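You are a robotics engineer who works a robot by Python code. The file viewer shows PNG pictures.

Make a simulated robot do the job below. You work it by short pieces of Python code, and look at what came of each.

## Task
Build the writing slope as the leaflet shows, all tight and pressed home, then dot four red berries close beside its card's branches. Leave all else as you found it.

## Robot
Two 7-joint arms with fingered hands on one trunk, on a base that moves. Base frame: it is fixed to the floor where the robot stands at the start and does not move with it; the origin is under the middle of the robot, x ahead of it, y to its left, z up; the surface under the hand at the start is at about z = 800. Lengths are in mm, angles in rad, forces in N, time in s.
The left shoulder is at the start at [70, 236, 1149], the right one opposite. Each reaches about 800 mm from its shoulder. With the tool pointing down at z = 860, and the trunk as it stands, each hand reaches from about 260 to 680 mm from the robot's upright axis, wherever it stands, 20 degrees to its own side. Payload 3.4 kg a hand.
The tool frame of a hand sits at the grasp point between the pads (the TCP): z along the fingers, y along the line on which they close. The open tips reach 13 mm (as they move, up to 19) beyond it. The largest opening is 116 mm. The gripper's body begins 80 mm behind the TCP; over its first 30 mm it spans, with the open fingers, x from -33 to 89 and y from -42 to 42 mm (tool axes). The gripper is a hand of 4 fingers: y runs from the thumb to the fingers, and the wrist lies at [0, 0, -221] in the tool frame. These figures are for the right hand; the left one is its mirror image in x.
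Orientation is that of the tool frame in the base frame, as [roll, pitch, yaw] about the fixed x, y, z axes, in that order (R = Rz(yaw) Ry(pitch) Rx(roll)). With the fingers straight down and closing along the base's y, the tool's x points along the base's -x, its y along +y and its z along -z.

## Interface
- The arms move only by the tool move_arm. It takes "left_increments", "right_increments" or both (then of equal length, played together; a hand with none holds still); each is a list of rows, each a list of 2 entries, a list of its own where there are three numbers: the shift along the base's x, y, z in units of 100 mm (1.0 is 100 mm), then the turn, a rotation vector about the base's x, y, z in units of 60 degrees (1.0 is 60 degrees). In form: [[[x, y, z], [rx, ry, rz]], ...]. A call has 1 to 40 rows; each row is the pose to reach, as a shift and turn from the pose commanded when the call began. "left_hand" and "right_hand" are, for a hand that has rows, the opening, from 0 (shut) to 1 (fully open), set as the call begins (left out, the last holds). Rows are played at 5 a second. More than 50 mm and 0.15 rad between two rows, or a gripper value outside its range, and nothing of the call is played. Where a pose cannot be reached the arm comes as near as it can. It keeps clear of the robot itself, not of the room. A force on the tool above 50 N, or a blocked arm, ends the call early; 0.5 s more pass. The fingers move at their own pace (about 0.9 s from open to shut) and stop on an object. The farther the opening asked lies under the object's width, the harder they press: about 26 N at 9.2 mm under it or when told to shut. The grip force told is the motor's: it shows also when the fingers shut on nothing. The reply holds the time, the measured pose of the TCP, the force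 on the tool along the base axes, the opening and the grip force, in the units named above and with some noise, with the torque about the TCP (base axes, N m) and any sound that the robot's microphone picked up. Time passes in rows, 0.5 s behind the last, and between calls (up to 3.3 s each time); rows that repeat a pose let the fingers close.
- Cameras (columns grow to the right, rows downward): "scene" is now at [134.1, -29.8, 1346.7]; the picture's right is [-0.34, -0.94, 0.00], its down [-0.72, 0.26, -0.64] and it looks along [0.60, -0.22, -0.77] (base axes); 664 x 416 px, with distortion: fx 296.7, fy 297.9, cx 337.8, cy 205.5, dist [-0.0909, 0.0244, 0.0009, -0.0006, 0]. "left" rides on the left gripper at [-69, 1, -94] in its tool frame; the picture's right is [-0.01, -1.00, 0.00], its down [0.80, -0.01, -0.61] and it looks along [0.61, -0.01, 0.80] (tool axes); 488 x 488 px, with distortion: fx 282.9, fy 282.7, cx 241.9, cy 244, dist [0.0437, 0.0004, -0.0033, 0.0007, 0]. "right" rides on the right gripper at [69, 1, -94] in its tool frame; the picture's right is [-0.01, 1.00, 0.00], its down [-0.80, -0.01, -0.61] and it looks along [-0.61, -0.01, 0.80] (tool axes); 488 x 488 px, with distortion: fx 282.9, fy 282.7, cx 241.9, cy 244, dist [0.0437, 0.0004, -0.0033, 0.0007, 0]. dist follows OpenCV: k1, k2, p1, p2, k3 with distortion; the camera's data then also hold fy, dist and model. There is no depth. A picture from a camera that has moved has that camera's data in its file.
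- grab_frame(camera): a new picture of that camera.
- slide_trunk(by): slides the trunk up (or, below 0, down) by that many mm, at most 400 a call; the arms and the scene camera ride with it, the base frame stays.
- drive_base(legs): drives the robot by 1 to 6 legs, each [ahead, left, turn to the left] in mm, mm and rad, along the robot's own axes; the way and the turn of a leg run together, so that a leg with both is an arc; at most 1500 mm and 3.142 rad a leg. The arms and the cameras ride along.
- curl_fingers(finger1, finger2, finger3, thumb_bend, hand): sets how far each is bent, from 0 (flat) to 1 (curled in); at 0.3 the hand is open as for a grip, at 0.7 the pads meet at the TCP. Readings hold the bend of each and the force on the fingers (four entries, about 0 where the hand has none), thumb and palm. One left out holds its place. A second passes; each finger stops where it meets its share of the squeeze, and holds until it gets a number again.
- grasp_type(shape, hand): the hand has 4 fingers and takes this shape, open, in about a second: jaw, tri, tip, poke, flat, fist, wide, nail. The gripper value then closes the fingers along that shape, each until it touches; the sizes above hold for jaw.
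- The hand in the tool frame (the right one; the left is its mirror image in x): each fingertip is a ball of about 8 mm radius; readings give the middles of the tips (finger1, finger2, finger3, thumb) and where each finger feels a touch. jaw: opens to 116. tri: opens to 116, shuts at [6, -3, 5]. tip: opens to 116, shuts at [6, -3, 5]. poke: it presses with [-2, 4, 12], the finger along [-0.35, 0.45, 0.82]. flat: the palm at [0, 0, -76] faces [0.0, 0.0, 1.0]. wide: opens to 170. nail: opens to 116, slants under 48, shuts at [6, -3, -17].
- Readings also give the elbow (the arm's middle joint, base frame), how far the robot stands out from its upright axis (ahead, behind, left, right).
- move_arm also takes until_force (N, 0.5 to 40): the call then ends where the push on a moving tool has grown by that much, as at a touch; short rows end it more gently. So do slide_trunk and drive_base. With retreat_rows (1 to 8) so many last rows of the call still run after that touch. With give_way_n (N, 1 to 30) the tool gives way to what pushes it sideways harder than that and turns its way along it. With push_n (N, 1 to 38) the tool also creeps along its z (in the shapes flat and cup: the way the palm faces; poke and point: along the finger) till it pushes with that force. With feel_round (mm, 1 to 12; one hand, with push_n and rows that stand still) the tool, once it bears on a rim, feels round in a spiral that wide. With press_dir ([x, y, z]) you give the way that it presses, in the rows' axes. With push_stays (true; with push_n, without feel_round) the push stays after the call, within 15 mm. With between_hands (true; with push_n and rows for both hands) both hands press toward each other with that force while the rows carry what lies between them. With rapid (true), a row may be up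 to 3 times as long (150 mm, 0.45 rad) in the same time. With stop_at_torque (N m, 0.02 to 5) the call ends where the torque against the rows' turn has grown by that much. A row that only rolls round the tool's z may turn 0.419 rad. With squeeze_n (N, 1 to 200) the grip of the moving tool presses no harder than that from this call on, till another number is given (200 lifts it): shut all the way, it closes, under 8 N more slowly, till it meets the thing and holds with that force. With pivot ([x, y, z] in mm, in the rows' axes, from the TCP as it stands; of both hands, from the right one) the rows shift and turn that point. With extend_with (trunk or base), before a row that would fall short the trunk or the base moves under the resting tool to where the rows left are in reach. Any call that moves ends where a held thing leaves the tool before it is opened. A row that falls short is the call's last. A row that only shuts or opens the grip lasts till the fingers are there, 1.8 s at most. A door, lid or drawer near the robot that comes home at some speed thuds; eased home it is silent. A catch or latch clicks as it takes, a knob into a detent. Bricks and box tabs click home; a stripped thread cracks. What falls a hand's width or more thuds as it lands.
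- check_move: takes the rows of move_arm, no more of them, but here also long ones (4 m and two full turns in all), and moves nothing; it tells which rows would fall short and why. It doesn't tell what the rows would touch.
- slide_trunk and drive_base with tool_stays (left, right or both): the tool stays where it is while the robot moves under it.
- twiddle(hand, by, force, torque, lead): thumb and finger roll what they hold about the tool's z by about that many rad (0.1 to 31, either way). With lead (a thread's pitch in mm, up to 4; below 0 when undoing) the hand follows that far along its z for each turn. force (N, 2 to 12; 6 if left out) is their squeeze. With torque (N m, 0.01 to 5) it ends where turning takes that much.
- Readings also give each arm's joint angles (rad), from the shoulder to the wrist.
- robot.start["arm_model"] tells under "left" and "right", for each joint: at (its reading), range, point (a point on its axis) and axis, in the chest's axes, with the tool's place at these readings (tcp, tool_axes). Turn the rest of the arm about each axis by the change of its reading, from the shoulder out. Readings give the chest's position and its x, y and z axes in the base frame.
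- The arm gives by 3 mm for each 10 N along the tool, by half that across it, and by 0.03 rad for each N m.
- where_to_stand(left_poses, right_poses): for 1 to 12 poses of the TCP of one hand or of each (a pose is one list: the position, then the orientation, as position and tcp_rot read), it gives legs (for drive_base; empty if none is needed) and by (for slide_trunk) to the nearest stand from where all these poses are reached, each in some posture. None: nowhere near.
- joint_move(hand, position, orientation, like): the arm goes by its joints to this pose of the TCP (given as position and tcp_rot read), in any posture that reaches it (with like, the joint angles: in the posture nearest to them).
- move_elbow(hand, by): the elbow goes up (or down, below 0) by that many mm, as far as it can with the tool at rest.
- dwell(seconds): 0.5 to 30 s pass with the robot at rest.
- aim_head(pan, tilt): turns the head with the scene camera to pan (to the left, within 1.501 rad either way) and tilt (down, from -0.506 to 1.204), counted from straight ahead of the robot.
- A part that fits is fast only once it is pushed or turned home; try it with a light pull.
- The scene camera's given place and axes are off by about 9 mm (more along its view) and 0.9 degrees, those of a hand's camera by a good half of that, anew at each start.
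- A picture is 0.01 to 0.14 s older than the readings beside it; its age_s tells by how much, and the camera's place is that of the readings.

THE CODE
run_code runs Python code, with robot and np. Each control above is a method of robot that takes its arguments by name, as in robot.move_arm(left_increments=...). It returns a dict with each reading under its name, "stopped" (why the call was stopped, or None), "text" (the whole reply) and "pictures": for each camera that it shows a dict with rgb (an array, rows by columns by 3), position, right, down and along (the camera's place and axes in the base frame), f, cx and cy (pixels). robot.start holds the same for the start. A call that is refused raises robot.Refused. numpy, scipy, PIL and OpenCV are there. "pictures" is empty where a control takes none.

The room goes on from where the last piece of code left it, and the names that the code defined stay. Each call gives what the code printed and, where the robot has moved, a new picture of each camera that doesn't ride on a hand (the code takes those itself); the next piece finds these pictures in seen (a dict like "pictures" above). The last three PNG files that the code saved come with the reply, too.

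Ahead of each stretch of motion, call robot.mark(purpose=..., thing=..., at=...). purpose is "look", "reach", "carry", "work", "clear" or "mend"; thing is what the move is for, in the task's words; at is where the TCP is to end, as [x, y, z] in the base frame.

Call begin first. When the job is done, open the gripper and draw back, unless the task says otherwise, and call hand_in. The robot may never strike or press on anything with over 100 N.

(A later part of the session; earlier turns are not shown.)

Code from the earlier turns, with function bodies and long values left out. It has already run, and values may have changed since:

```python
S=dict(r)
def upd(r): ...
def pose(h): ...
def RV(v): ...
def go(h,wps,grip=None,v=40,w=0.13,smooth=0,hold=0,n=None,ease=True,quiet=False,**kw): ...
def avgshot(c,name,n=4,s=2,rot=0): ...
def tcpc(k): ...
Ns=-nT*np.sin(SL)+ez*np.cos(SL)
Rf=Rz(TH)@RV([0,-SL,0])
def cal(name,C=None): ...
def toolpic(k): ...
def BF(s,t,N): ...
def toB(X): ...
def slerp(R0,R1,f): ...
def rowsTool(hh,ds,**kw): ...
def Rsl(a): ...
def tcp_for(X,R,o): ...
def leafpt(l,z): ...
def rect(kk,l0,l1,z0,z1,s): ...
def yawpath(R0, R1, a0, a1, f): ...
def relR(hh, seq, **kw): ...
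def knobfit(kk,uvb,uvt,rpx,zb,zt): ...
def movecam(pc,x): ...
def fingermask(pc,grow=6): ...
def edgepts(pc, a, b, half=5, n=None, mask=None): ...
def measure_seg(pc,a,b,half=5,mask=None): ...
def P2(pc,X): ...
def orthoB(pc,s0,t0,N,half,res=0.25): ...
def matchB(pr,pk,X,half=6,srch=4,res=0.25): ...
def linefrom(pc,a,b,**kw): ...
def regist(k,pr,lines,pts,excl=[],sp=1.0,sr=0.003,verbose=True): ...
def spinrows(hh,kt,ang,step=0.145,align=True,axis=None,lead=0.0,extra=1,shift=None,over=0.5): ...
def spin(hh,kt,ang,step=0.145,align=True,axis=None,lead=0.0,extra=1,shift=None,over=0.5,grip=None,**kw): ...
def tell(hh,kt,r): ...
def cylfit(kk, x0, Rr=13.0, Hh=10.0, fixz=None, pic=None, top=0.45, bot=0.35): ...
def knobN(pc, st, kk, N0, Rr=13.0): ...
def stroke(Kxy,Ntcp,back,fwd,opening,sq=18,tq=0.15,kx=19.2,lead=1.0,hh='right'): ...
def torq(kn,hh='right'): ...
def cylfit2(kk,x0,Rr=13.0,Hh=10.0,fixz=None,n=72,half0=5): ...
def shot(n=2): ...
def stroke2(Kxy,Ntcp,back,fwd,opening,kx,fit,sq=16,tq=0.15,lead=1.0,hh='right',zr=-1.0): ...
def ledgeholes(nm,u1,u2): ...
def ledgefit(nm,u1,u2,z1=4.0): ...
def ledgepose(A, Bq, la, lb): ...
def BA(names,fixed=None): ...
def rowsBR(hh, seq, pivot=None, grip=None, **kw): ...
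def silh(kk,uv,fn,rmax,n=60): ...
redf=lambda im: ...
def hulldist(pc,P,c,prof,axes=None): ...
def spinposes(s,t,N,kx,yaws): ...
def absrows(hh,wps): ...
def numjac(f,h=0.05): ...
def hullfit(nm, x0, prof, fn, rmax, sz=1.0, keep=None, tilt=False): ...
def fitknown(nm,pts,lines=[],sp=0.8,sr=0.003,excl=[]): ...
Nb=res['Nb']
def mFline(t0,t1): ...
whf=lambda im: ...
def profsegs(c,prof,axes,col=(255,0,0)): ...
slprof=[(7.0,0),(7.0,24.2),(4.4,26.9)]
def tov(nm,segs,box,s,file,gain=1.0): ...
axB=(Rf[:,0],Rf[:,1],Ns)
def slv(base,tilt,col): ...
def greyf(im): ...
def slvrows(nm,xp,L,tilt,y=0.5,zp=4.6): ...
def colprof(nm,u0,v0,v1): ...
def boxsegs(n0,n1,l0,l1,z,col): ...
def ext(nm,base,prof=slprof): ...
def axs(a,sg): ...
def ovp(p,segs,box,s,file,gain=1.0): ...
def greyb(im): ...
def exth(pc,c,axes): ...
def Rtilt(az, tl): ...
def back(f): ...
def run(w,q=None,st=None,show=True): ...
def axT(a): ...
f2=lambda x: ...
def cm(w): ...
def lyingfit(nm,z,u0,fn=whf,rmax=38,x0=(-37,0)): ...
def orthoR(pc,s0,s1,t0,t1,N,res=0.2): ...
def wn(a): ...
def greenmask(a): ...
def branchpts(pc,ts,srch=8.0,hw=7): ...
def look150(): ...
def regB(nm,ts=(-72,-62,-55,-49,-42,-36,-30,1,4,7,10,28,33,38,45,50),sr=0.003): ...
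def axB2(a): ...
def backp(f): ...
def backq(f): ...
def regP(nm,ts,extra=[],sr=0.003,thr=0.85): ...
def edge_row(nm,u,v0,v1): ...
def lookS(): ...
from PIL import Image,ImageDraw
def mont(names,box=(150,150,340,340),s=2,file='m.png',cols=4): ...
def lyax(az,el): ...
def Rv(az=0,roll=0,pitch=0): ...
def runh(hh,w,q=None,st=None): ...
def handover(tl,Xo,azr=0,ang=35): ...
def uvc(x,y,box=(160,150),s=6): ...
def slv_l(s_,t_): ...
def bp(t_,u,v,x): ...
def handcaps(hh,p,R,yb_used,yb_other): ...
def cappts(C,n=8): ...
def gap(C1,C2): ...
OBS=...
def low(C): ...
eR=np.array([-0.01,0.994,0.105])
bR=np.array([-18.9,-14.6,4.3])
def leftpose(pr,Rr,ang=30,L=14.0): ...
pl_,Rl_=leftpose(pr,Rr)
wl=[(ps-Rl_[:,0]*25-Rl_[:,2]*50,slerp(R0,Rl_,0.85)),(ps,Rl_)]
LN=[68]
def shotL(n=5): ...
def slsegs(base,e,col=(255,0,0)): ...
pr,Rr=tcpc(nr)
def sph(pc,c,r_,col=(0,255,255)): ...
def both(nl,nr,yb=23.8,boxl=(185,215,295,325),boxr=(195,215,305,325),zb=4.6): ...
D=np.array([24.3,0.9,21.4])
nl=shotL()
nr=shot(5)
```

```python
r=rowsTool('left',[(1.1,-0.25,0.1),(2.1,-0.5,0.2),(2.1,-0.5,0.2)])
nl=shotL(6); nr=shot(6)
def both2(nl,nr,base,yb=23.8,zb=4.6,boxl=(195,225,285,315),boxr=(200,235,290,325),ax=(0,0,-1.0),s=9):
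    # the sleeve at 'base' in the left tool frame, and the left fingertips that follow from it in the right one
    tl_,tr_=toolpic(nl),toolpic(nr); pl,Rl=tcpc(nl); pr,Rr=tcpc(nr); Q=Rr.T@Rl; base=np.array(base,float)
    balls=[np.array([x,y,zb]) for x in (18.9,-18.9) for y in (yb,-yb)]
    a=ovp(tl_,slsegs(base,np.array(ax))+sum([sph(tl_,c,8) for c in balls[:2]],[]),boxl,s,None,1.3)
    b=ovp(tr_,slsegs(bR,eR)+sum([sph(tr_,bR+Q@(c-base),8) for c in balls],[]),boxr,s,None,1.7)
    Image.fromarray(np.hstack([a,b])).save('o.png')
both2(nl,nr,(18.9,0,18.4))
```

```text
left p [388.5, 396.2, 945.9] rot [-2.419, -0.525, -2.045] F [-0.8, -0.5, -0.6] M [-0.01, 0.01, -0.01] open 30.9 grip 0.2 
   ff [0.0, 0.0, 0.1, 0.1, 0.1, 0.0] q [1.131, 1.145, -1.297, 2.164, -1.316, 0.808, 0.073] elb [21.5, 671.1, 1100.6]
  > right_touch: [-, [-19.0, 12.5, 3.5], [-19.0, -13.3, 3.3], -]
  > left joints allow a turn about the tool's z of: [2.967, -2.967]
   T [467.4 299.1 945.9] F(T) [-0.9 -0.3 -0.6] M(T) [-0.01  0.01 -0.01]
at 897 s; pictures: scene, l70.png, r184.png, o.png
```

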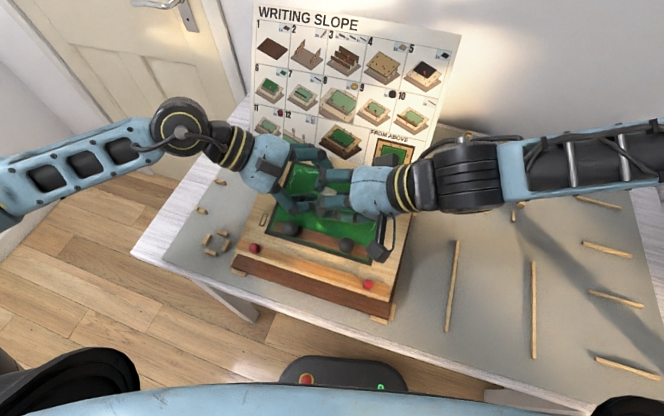

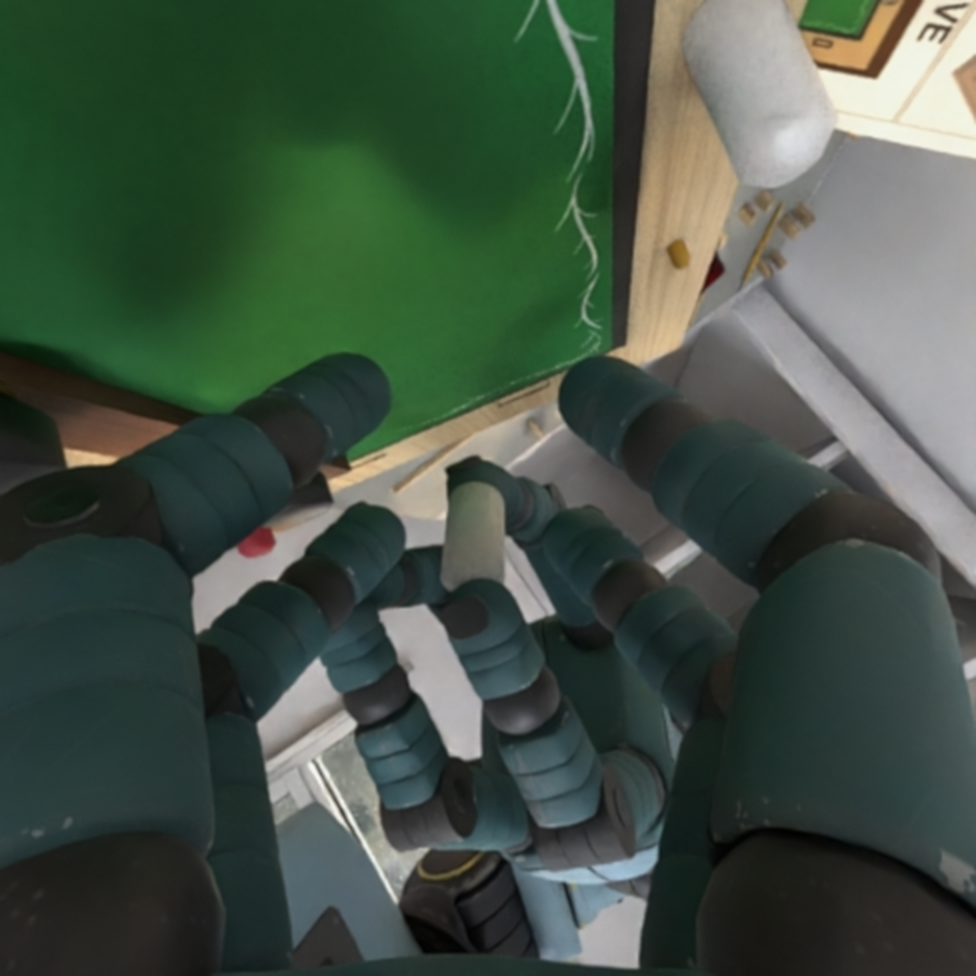

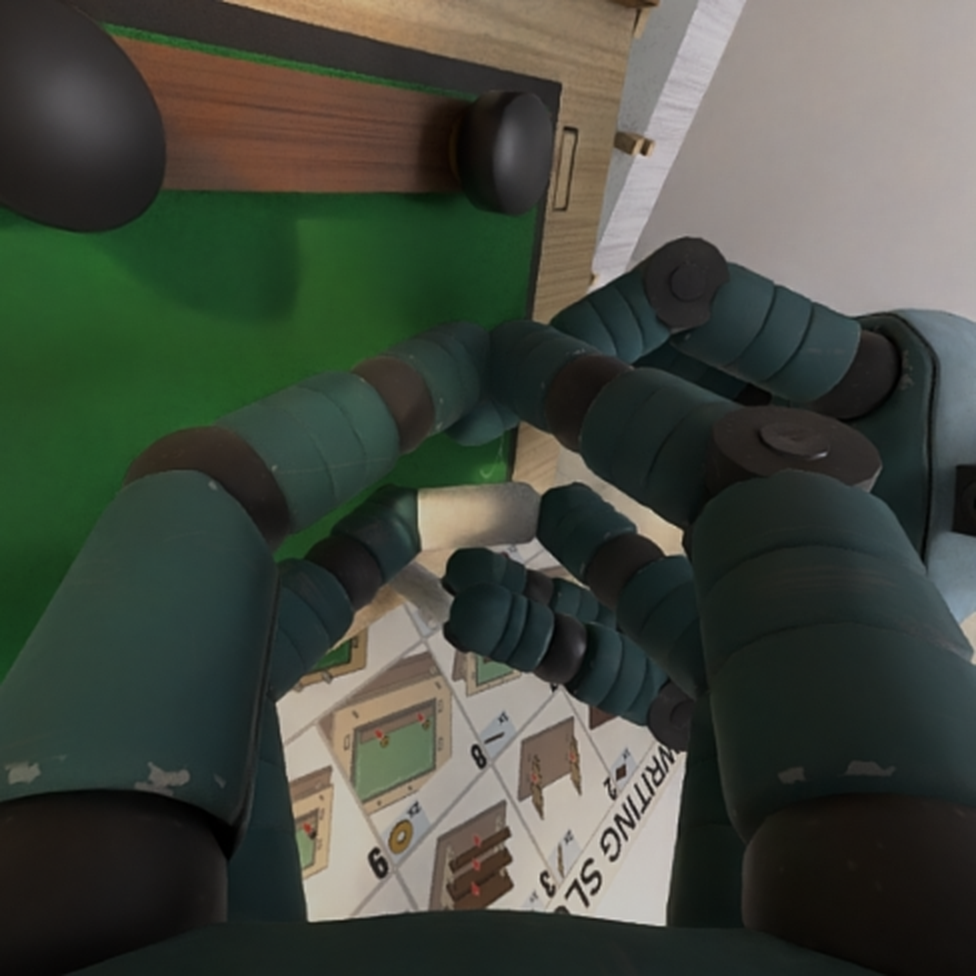

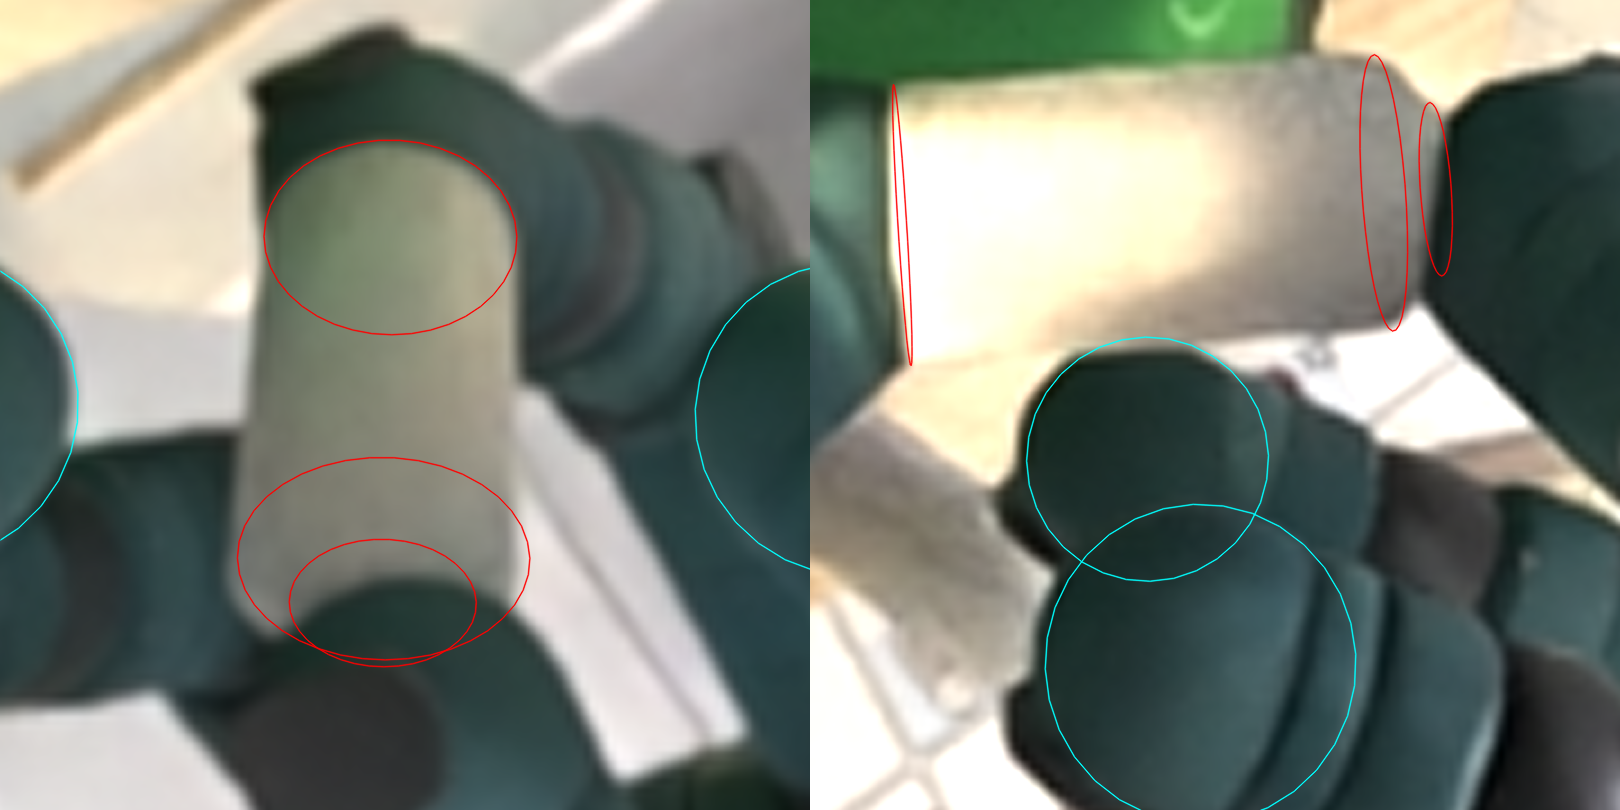

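```python
robot.mark(purpose='work',thing='white sleeve, taking it over',at=[float(v) for v in pose('left')[0]])
r=rowsTool('left',[(0,0,0)]*4,grip=0.0,squeeze_n=12)
print(S['left_fingertips'],S.get('left_touch'),S['right_finger forces'])
nl=shotL(5); nr=shot(5); both2(nl,nr,(18.7,0.2,18.1),yb=11.5)
pr,Rr=pose('right'); pl,Rl=pose('left'); pl=pr+Rr@bR-Rl@np.array([18.7,0.2,18.1])
CL=handcaps('left',pl,Rl,11.5,5.5)+[(pr+Rr@(bR+eR*2),pr+Rr@(bR+eR*25),2)]
for yb in (24,26,28):
  for dx in (0,0.2,0.35,0.5):
    print(yb,dx,[float(gap(CL[:-1],handcaps('right',pr+Rr@np.array([dx*d_,0,-d_]),Rr,yb,yb))[0]) for d_ in (0,5,10,16,25,40)])
```

```text
left p [388.4, 395.9, 945.7] rot [-2.419, -0.525, -2.047] F [-0.1, -0.4, -1.2] M [0.04, 0.03, -0.01] open 1.1 grip 11.6 
   ff [0.0, 10.2, 9.9, 0.0, 0.0, 0.0] q [1.131, 1.145, -1.297, 2.164, -1.316, 0.808, 0.073] elb [21.5, 671.1, 1100.6]
  > left_mean force: [0.16, -0.17, -0.04]
  > left_touch: [-, [18.3, 7.1, 3.7], [18.9, -7.0, 4.1], -]
  > right_mean force: [0.02, 0.11, 0.12]
  > right_touch: [-, [-18.5, 11.9, 3.5], [-19.1, -13.9, 3.7], -]
  > left joints allow a turn about the tool's z of: [2.967, -2.967]
   T [467.2 298.8 945.7] F(T) [-0.2 -0.4 -1.2] M(T) [ 0.05  0.02 -0.01]
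[[-18.9, 6.5, 3.9], [18.4, 11.8, 5.1], [19.4, -11.7, 3.7], [-18.2, -5.1, 4.1]] [None, [18.3, 7.1, 3.7], [18.9, -7.0, 4.1], None] [0.0, 8.0, 8.8, 0.0, 0.1, 0.0]
24 0 [3.2, 2.4, 2.3, 3.8, 8.4, 18.9]
24 0.2 [3.2, 3.3, 4.2, 6.6, 12.1, 23.9]
24 0.35 [3.2, 4.0, 5.6, 8.7, 15.2, 28.3]
24 0.5 [3.2, 4.7, 7.0, 10.9, 18.3, 32.7]
26 0 [3.2, 3.3, 3.2, 4.6, 9.1, 19.4]
26 0.2 [3.2, 4.2, 5.0, 7.3, 12.8, 24.4]
26 0.35 [3.2, 4.9, 6.3, 9.4, 15.7, 28.7]
26 0.5 [3.2, 5.5, 7.7, 11.5, 18.8, 33.1]
28 0 [3.4, 4.3, 4.3, 5.6, 9.9, 19.8]
28 0.2 [3.4, 5.2, 5.9, 8.2, 13.5, 25.0]
28 0.35 [3.4, 5.8, 7.2, 10.2, 16.4, 29.2]
28 0.5 [3.4, 6.5, 8.6, 12.3, 19.4, 33.5]
at 899 s; pictures: scene, l71.png, r185.png, o.png
```

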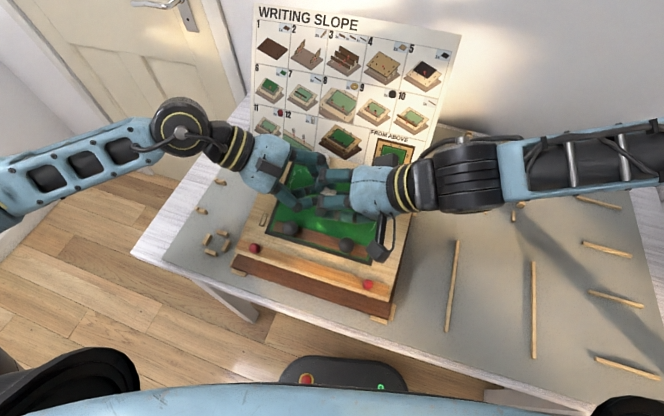

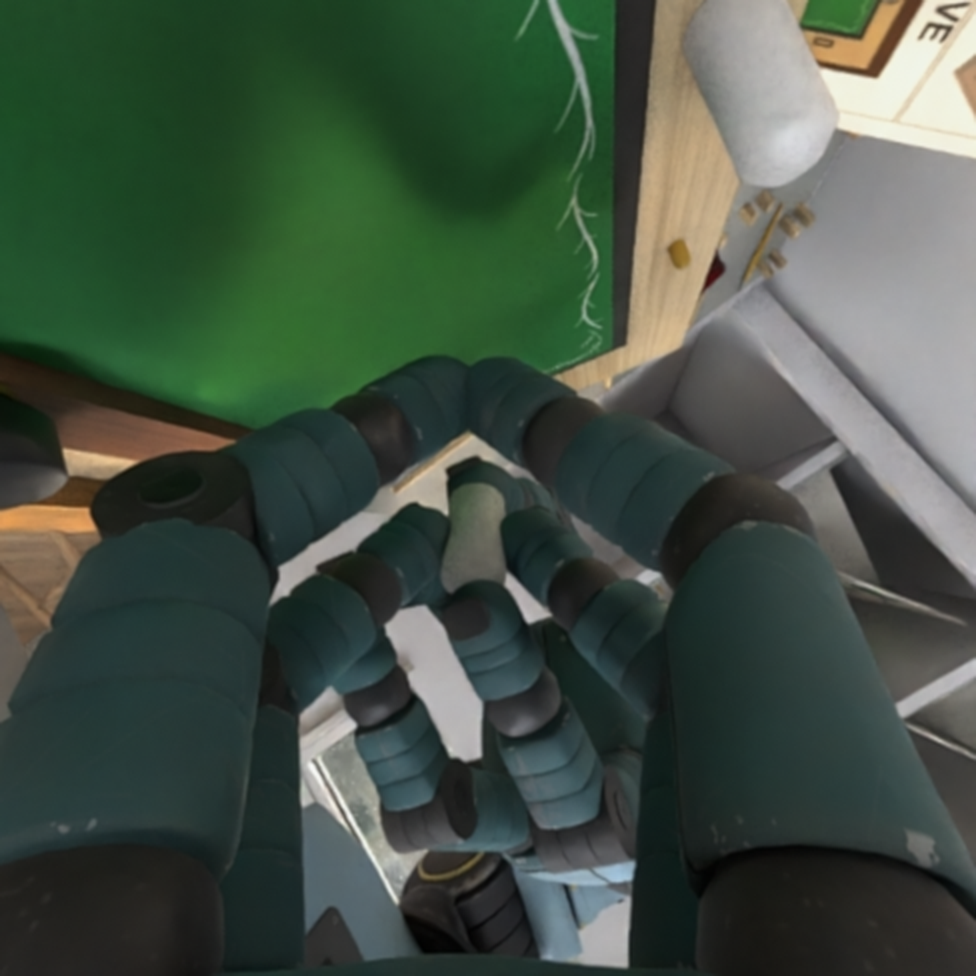

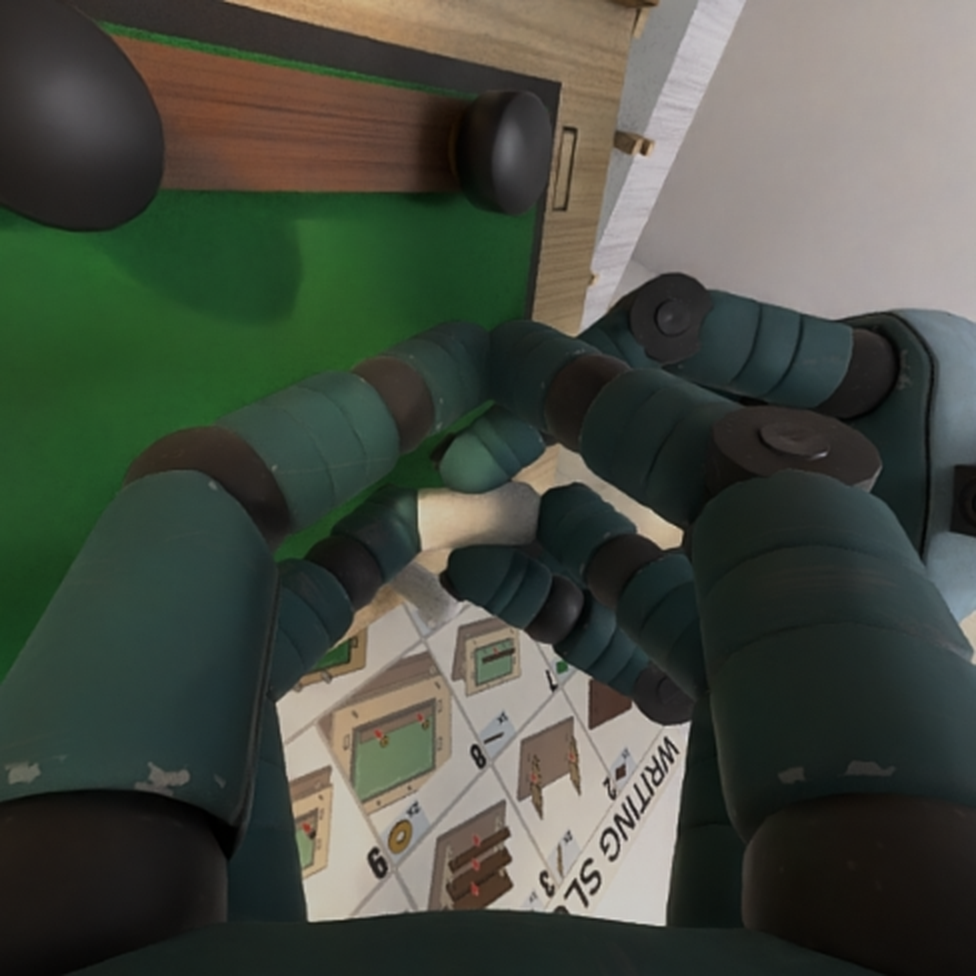

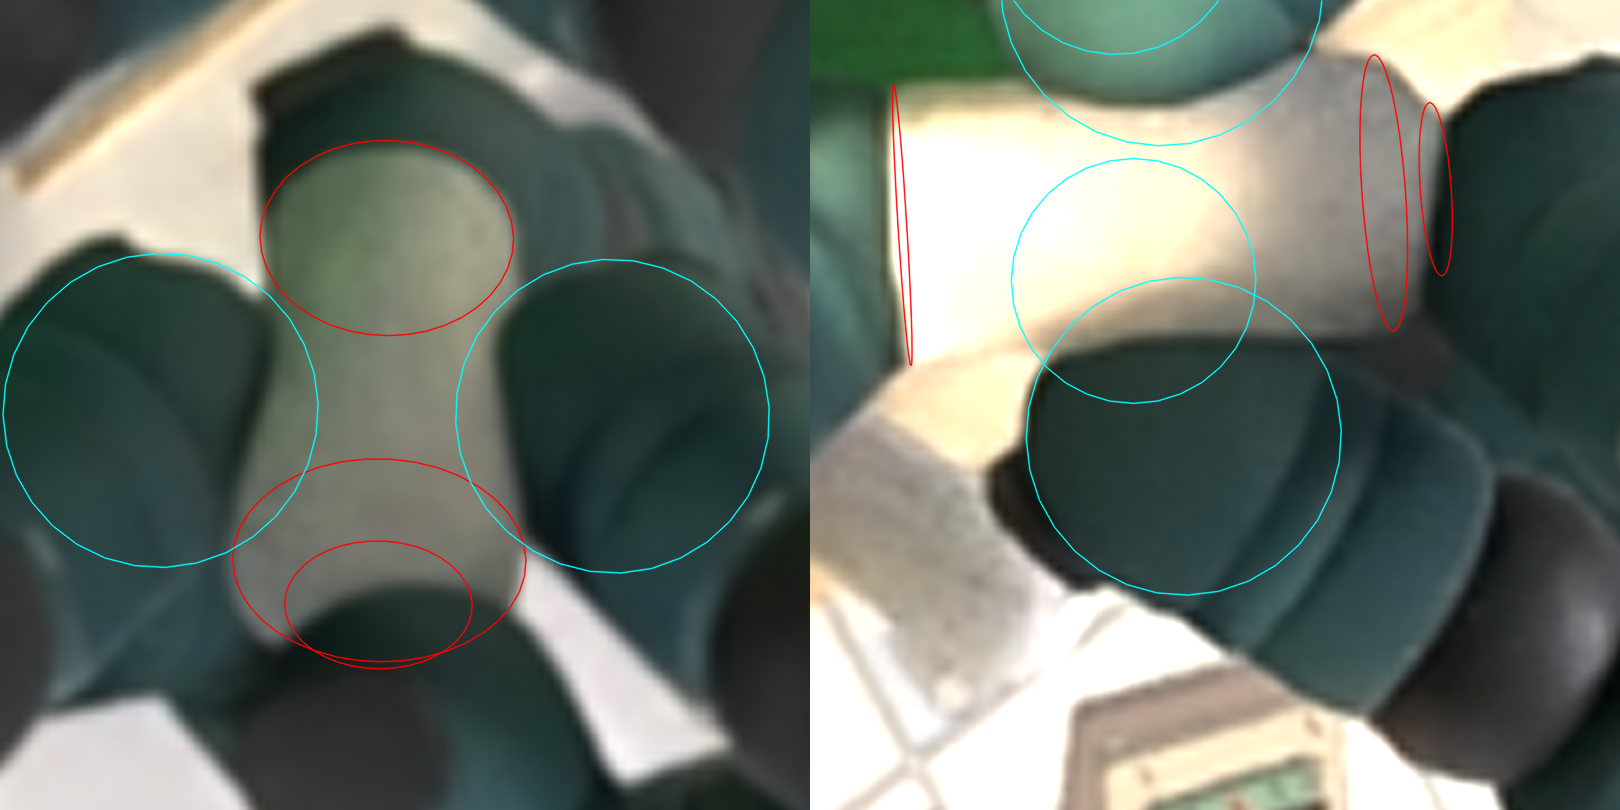

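```python
kL=np.array([18.7,0.2,18.1])
PIN=np.array([99.35,-34.5,8.9])
Rins=Rv(180)
CLi=handcaps('left',tcp_for(BF(PIN[0],PIN[1],10),Rins,kL),Rins,11.5,5.5)
def losgap(c,X,C):
    A=cappts(C,12); d=X-c; L=np.linalg.norm(d); d=d/L; u=np.clip((A[:,:3]-c)@d,25,L); return round(float((np.linalg.norm(c+u[:,None]*d-A[:,:3],axis=1)-A[:,3]).min()),1)
pr,Rr=pose('right')
for X_,tl,azr in (((50,-95,64),58,-5),((45,-100,62),62,0),((55,-105,58),65,-5),((60,-110,55),68,0),((35,-105,60),65,0)):
    Ro=RV(Ns*np.radians(azr))@RV(Rf[:,0]*np.radians(tl))@Rv(-90); po=BF(*X_)
    C=handcaps('right',po,Ro,27,27); cam=po+Ro@np.array([69,1,-94.]); v=Rf.T@(BF(*PIN)-cam)
    uv=P2(toolpic('r185'),Ro.T@(BF(*PIN)-po))[0]
    print(X_,tl,'low',low(C),'gapL',gap(C,CLi)[0],'uv',uv.round(),'dist',np.linalg.norm(v).round(),'az',np.degrees(np.arctan2(v[0],v[1])).round(),'el',np.degrees(np.arcsin(-v[2]/np.linalg.norm(v))).round(),'los own',losgap(cam,BF(*PIN),C[:-3]),'los left',losgap(cam,BF(*PIN),CLi))
    run([(po,Ro)])
```

```text
(50, -95, 64) 58 low 17.8 gapL 21.9 uv [225. 214.] dist 211.0 az 43.0 el 30.0 los own 15.0 los left 3.8
   [ 1.55  1.23 -1.88  2.43  0.97 -0.33  0.08] [0.01 0.09] [ 375. -289. 1142.] wrist [ 438.    1. 1072.]
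(45, -100, 62) 62 low 17.4 gapL 25.9 uv [221. 227.] dist 216.0 az 40.0 el 27.0 los own 15.3 los left 4.8
   [ 1.72  1.23 -2.09  2.37  1.56 -0.18 -0.54] [0.03 0.14] [ 373. -290. 1156.] wrist [ 452.  -12. 1060.]
(55, -105, 58) 65 low 11.0 gapL 35.1 uv [224. 204.] dist 212.0 az 39.0 el 25.0 los own 13.3 los left 5.2
   [ 1.72  1.26 -2.16  2.37  1.09 -0.06 -0.1 ] [0.11 0.14] [ 368. -294. 1154.] wrist [ 449.  -21. 1044.]
(60, -110, 55) 68 low 8.6 gapL 40.3 uv [222. 206.] dist 212.0 az 34.0 el 23.0 los own 12.9 los left 6.3
   [ 2.07  1.12 -2.55  2.27  0.72  0.21  0.32] [0.1  0.01] [ 385. -276. 1197.] wrist [ 474.  -32. 1037.]
(35, -105, 60) 65 low 14.3 gapL 32.7 uv [221. 236.] dist 224.0 az 41.0 el 24.0 los own 13.0 los left 5.2
   [ 2.09  1.13 -2.56  2.38  1.14  0.08 -0.09] [0.15 0.01] [ 382. -279. 1197.] wrist [ 446.  -22. 1045.]
at 899 s; pictures: none, as the robot has not moved
```

```python
Ro=RV(Ns*np.radians(0))@RV(Rf[:,0]*np.radians(52))@Rv(-90); po=BF(50,-98,60)
robot.mark(purpose='clear',thing='white sleeve',at=[float(v) for v in po])
r=rowsTool('right',[(0,0,0)]*2,grip=0.33)
print(S['left_finger forces'])
pr,Rr=pose('right')
wr=[(pr+Rr@np.array([6,0,-15.]),Rr),(pr+Rr@np.array([13,0,-42.]),Rr),(po,Ro)]
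run(wr)
if S['left_finger forces'][1]>7:
    r=go('right',wr,v=20,w=0.1,smooth=1)
    pl,Rl=pose('left')
    ph=tcp_for(BF(PIN[0],PIN[1],PIN[2]+16),Rins,kL)
    wl=[(0.45*pl+0.55*ph+Ns*16,slerp(pl*0+Rl if False else Rl,Rins,0.65)),(ph+Ns*8,Rins),(ph,Rins)]
    CR=handcaps('right',*pose('right'),27,27); st=(pl,Rl); g=[]
    for w_ in wl:
        for f_ in (0.25,0.5,0.75,1):
            C=handcaps('left',st[0]+(w_[0]-st[0])*f_,slerp(st[1],w_[1],f_),11.5,5.5); g.append((float(gap(C,CR)[0]),float(gap(C,OBS)[0])))
        st=w_
    print(g)
    if min(min(x) for x in g)>6 and S['left_finger forces'][1]>7:
        robot.mark(purpose='carry',thing='white sleeve onto the right back pin',at=[float(v) for v in tcp_for(BF(PIN[0],PIN[1],Nb),Rins,kL)])
        r=go('left',wl,v=16,w=0.1,smooth=1,hold=2)
nl=shotL(6); nr=shot(6)
```

```text
right p [368.3, 369.4, 953.8] rot [2.312, 0.256, -2.772] F [0.0, -0.3, 0.1] M [0.01, 0.03, 0.03] open 38.0 grip 0.0 
   ff [0.0, 0.0, 0.0, 0.0, 0.0, 0.1] q [1.881, 0.684, -2.059, 2.295, 0.991, -0.421, 0.386] elb [483.7, -68.6, 1211.8]
  > left_mean force: [0.09, -0.43, -0.34]
  > left_touch: [-, [18.0, 7.3, 4.0], [19.3, -7.0, 4.0], -]
  > right_mean force: [-0.01, -0.12, 0.26]
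  > right joints allow a turn about the tool's z of: [3.84, -5.585]
   T [441.7 277.5 953.8] F(T) [-0.1 -0.3  0.1] M(T) [0.02 0.03 0.03]
[0.0, 10.4, 10.4, 0.0, 0.1, 0.0]
   [ 1.86  0.76 -2.01  2.34  1.06 -0.46  0.29] [0.01 0.17] [ 449. -190. 1203.] wrist [ 421.   99. 1106.]
   [ 1.86  0.87 -1.96  2.42  1.16 -0.51  0.18] [0.02 0.09] [ 434. -218. 1198.] wrist [ 413.   77. 1122.]
   [ 1.54  1.19 -1.79  2.39  1.26 -0.48 -0.18] [0.02 0.09] [ 383. -282. 1144.] wrist [ 449.   11. 1090.]
right p [429.3, 287.7, 958.3] rot [2.229, 0.26, -2.914] F [0.0, -1.6, 0.0] M [-0.01, 0.0, -0.02] open 38.0 grip 0.0 
   ff [0.0, 0.0, 0.0, 0.1, 0.0, 0.0] q [1.943, 1.127, -2.204, 2.407, 1.203, -0.33, -0.024] elb [443.1, -181.6, 1186.9]
  > left_touch: [-, [18.0, 7.0, 3.7], [19.4, -7.2, 3.8], -]
  > right joints allow a turn about the tool's z of: [3.142, -3.665]
[(55.9, 34.9), (50.2, 33.0), (44.6, 29.9), (41.5, 28.9), (41.0, 25.5), (36.1, 23.6), (31.1, 23.3), (24.0, 24.7), (23.7, 23.5), (23.5, 22.4), (23.4, 21.4), (23.2, 20.4)]
left p [466.6, 378.5, 956.3] rot [-2.881, 0.0, -1.349] F [-0.2, 0.0, -0.2] M [0.01, -0.02, -0.02] open 1.4 grip 12.2 
   ff [0.1, 10.3, 10.3, 0.0, 0.0, 0.0] q [1.541, 0.44, -1.496, 1.834, -1.822, 1.531, 1.157] elb [203.0, 596.3, 1153.2]
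  > left_mean force: [-0.03, 0.14, -0.23]
  > left_touch: [-, [17.9, 7.5, 4.6], [19.1, -6.6, 4.5], -]
  > right_mean force: [-0.09, -0.17, -0.03]
  > left joints allow a turn about the tool's z of: [4.189, -2.094]
at 905 s; pictures: scene, l72.png, r186.png
```

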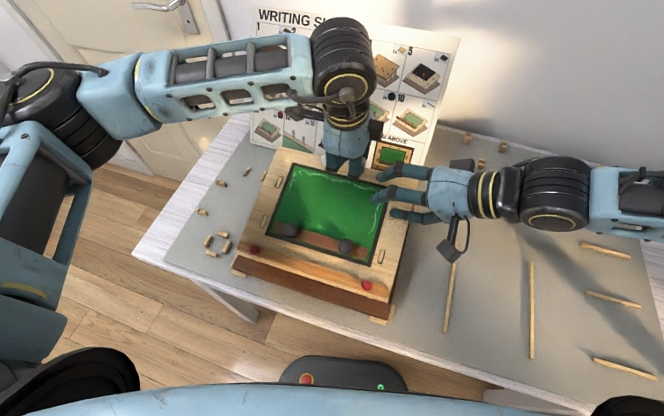

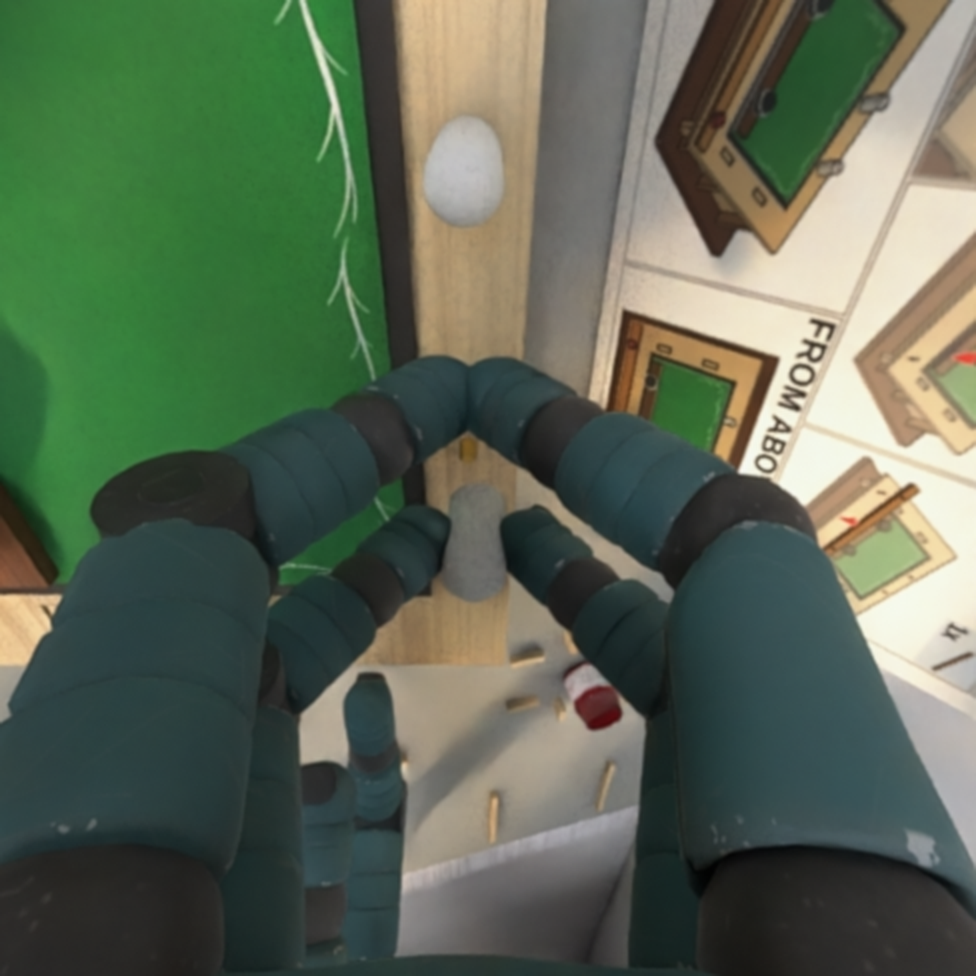

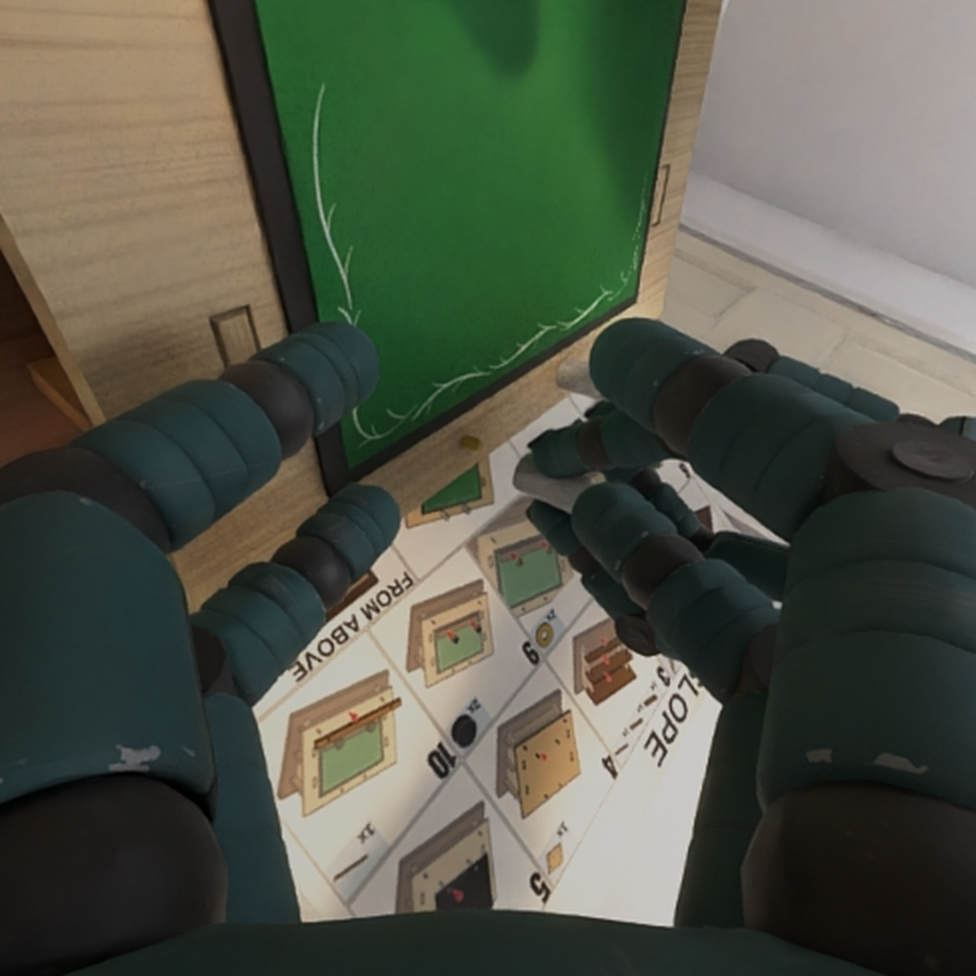

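```python
pinprof=[(2.5,0),(2.5,6),(1.8,7)]
def lookL(nl,nr,tsl=(1,4,7,10,13,18,22,28,33,38,45,50),tsr=(-72,-62,-55,-49,-44,-36,-30,-22,-15,1,7,13,22,33),qr=None,boxl=(205,205,270,310),boxr=(220,200,300,265),base=None):
    base=kL if base is None else base
    ql,pl,Rl=regP(nl,tsl)
    qr=qr or regP(nr,tsr)[0]
    qr=dict(qr); qr['rgb']=cal(nr)['rgb']
    sg=profsegs(BF(PIN[0],PIN[1],Nb),pinprof,axB,(0,255,255))+slsegs(pl+Rl@base,-Rl[:,2])
    a=ovp(ql,sg,boxl,9,None,1.25); b=ovp(qr,sg,boxr,12,None,1.7)
    H=max(a.shape[0],b.shape[0]); pad=lambda x:np.vstack([x,np.zeros((H-x.shape[0],x.shape[1],3),x.dtype)])
    Image.fromarray(np.hstack([pad(a),pad(b)])).save('o.png')
    print('sleeve base',toB(pl+Rl@base).round(2),'axis',(Rf.T@-Rl[:,2]).round(3),'| read',toB(pose('left')[0]+pose('left')[1]@base).round(1))
    return ql,qr,pl,Rl
ql,qr,plc,Rlc=lookL(nl,nr)
```

```text
marks [1, 4, 7, 10, 13, 18, 22, 28, 33, 38, 45, 50]
l72 moved [0.5 1.9 0.7] [0.    0.    0.001] res [ 0.   0.1 -0.  -0.2 -0.  -0.1  0.  -0.1  0.  -0.1  0.1  0.3 -0.2  0.7  0.1  0.1  0.  -0.2  0.1 -0.1  0.1  0.5 -0.3 -0.3] []
marks [-72, -49, -44, -36, -30, -22, -15, 7, 13, 22, 33]
r186 moved [1.8 2.7 1.6] [0.001 0.    0.001] res [ 0.2 -0.1  0.7 -0.4 -0.3  0.2 -0.4  0.2 -0.3  0.2 -0.2  0.1  0.  -0.   0.5 -0.3  0.1 -0.  -0.   0.   0.1 -0. ] []
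sleeve base [101.45 -34.55  27.35] axis [-0.003  0.     1.   ] | read [102.  -37.6  25.2]
at 905 s; pictures: o.png
```

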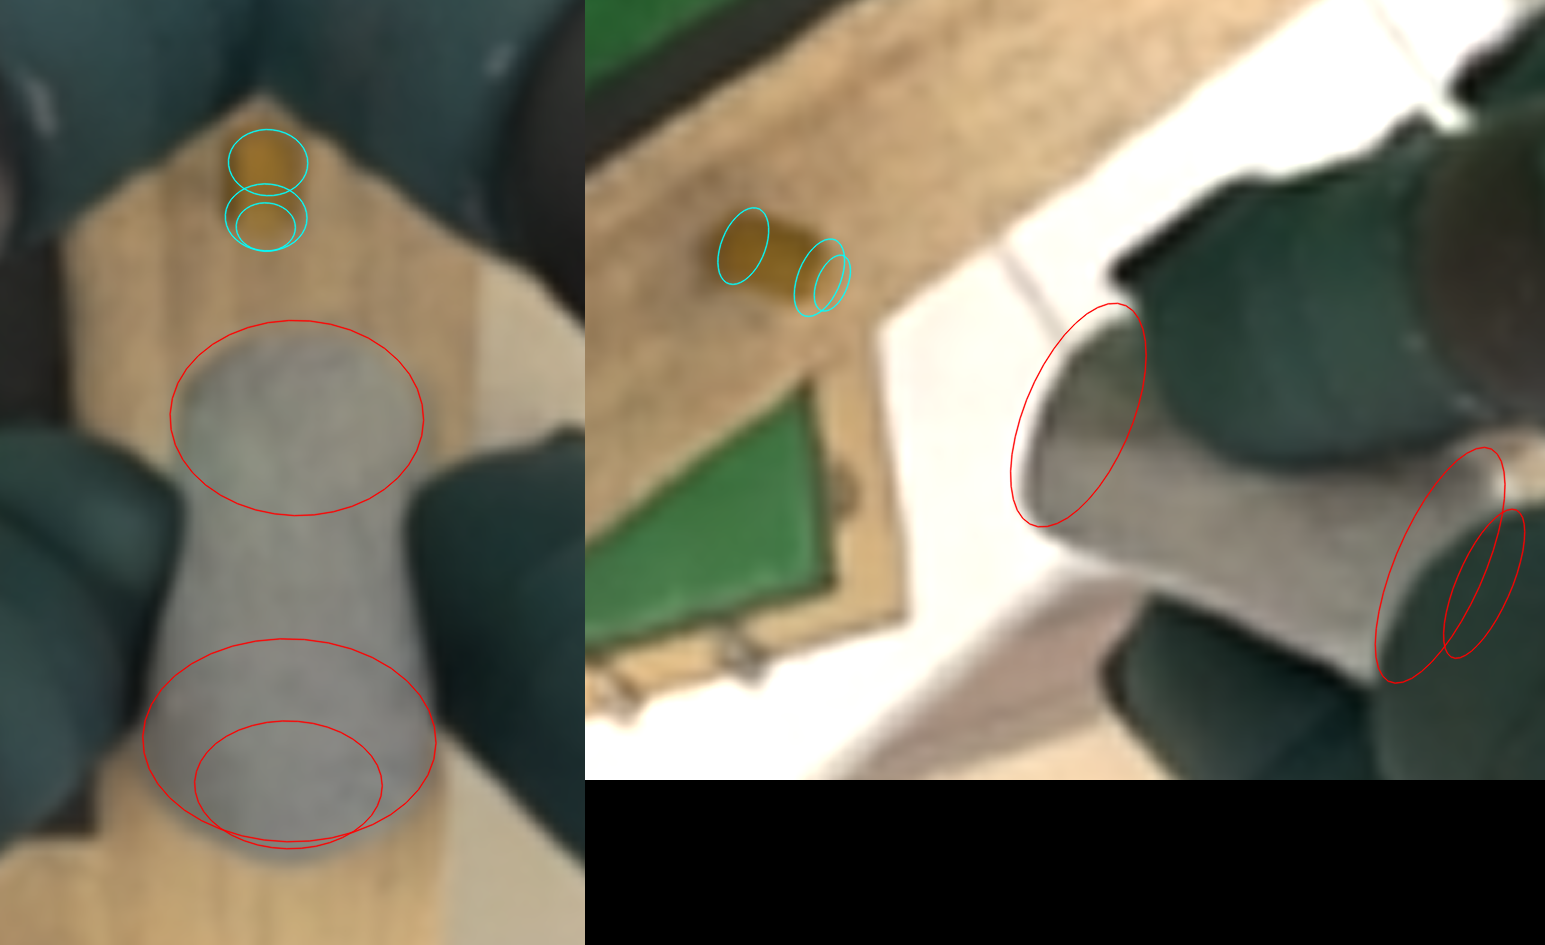

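```python
kL=np.array([19.15,0.15,17.4])
b=toB(plc+Rlc@kL); D=np.array([PIN[0]-b[0],PIN[1]-b[1],11.2-b[2]]); print(D.round(2))
r=rowsBR('left',[tuple(D*np.array([min(1,f_*1.5),min(1,f_*1.5),f_])) for f_ in (0.06,0.2,0.38,0.56,0.73,0.87,0.96,1,1)],pivot=kL)
nl=shotL(6); nr=shot(6)
ql,qr,plc,Rlc=lookL(nl,nr,qr=qr,boxr=(218,200,283,255))
```

```text
[ -2.15   0.5  -16.85]
t 908 yaw -90 q7 1.155 at [ 98.9 -36.8  10.2] F [ 0.3 -0.1  0.4] Mk [ 0.033  0.04  -0.032] ff [0.0, 10.2, 10.3, 0.0, 0.0, 0.1] open 1.4 None
marks [1, 4, 7, 10, 13, 18, 22, 28, 33, 38, 45, 50]
l73 moved [1.2 0.8 2.2] [0.    0.    0.001] res [ 0.1  0.2  0.  -0.2  0.  -0.1  0.  -0.2  0.1 -0.1 -0.2  0.5 -0.2  0.3  0.1 -0.   0.1 -0.1  0.2  0.2 -0.2 -0.3 -0.1  0.1] []
sleeve base [ 99.56 -34.33  11.44] axis [-0.002  0.001  1.   ] | read [ 98.9 -36.8  10.2]
at 908 s; pictures: scene, l73.png, r187.png, o.png
```

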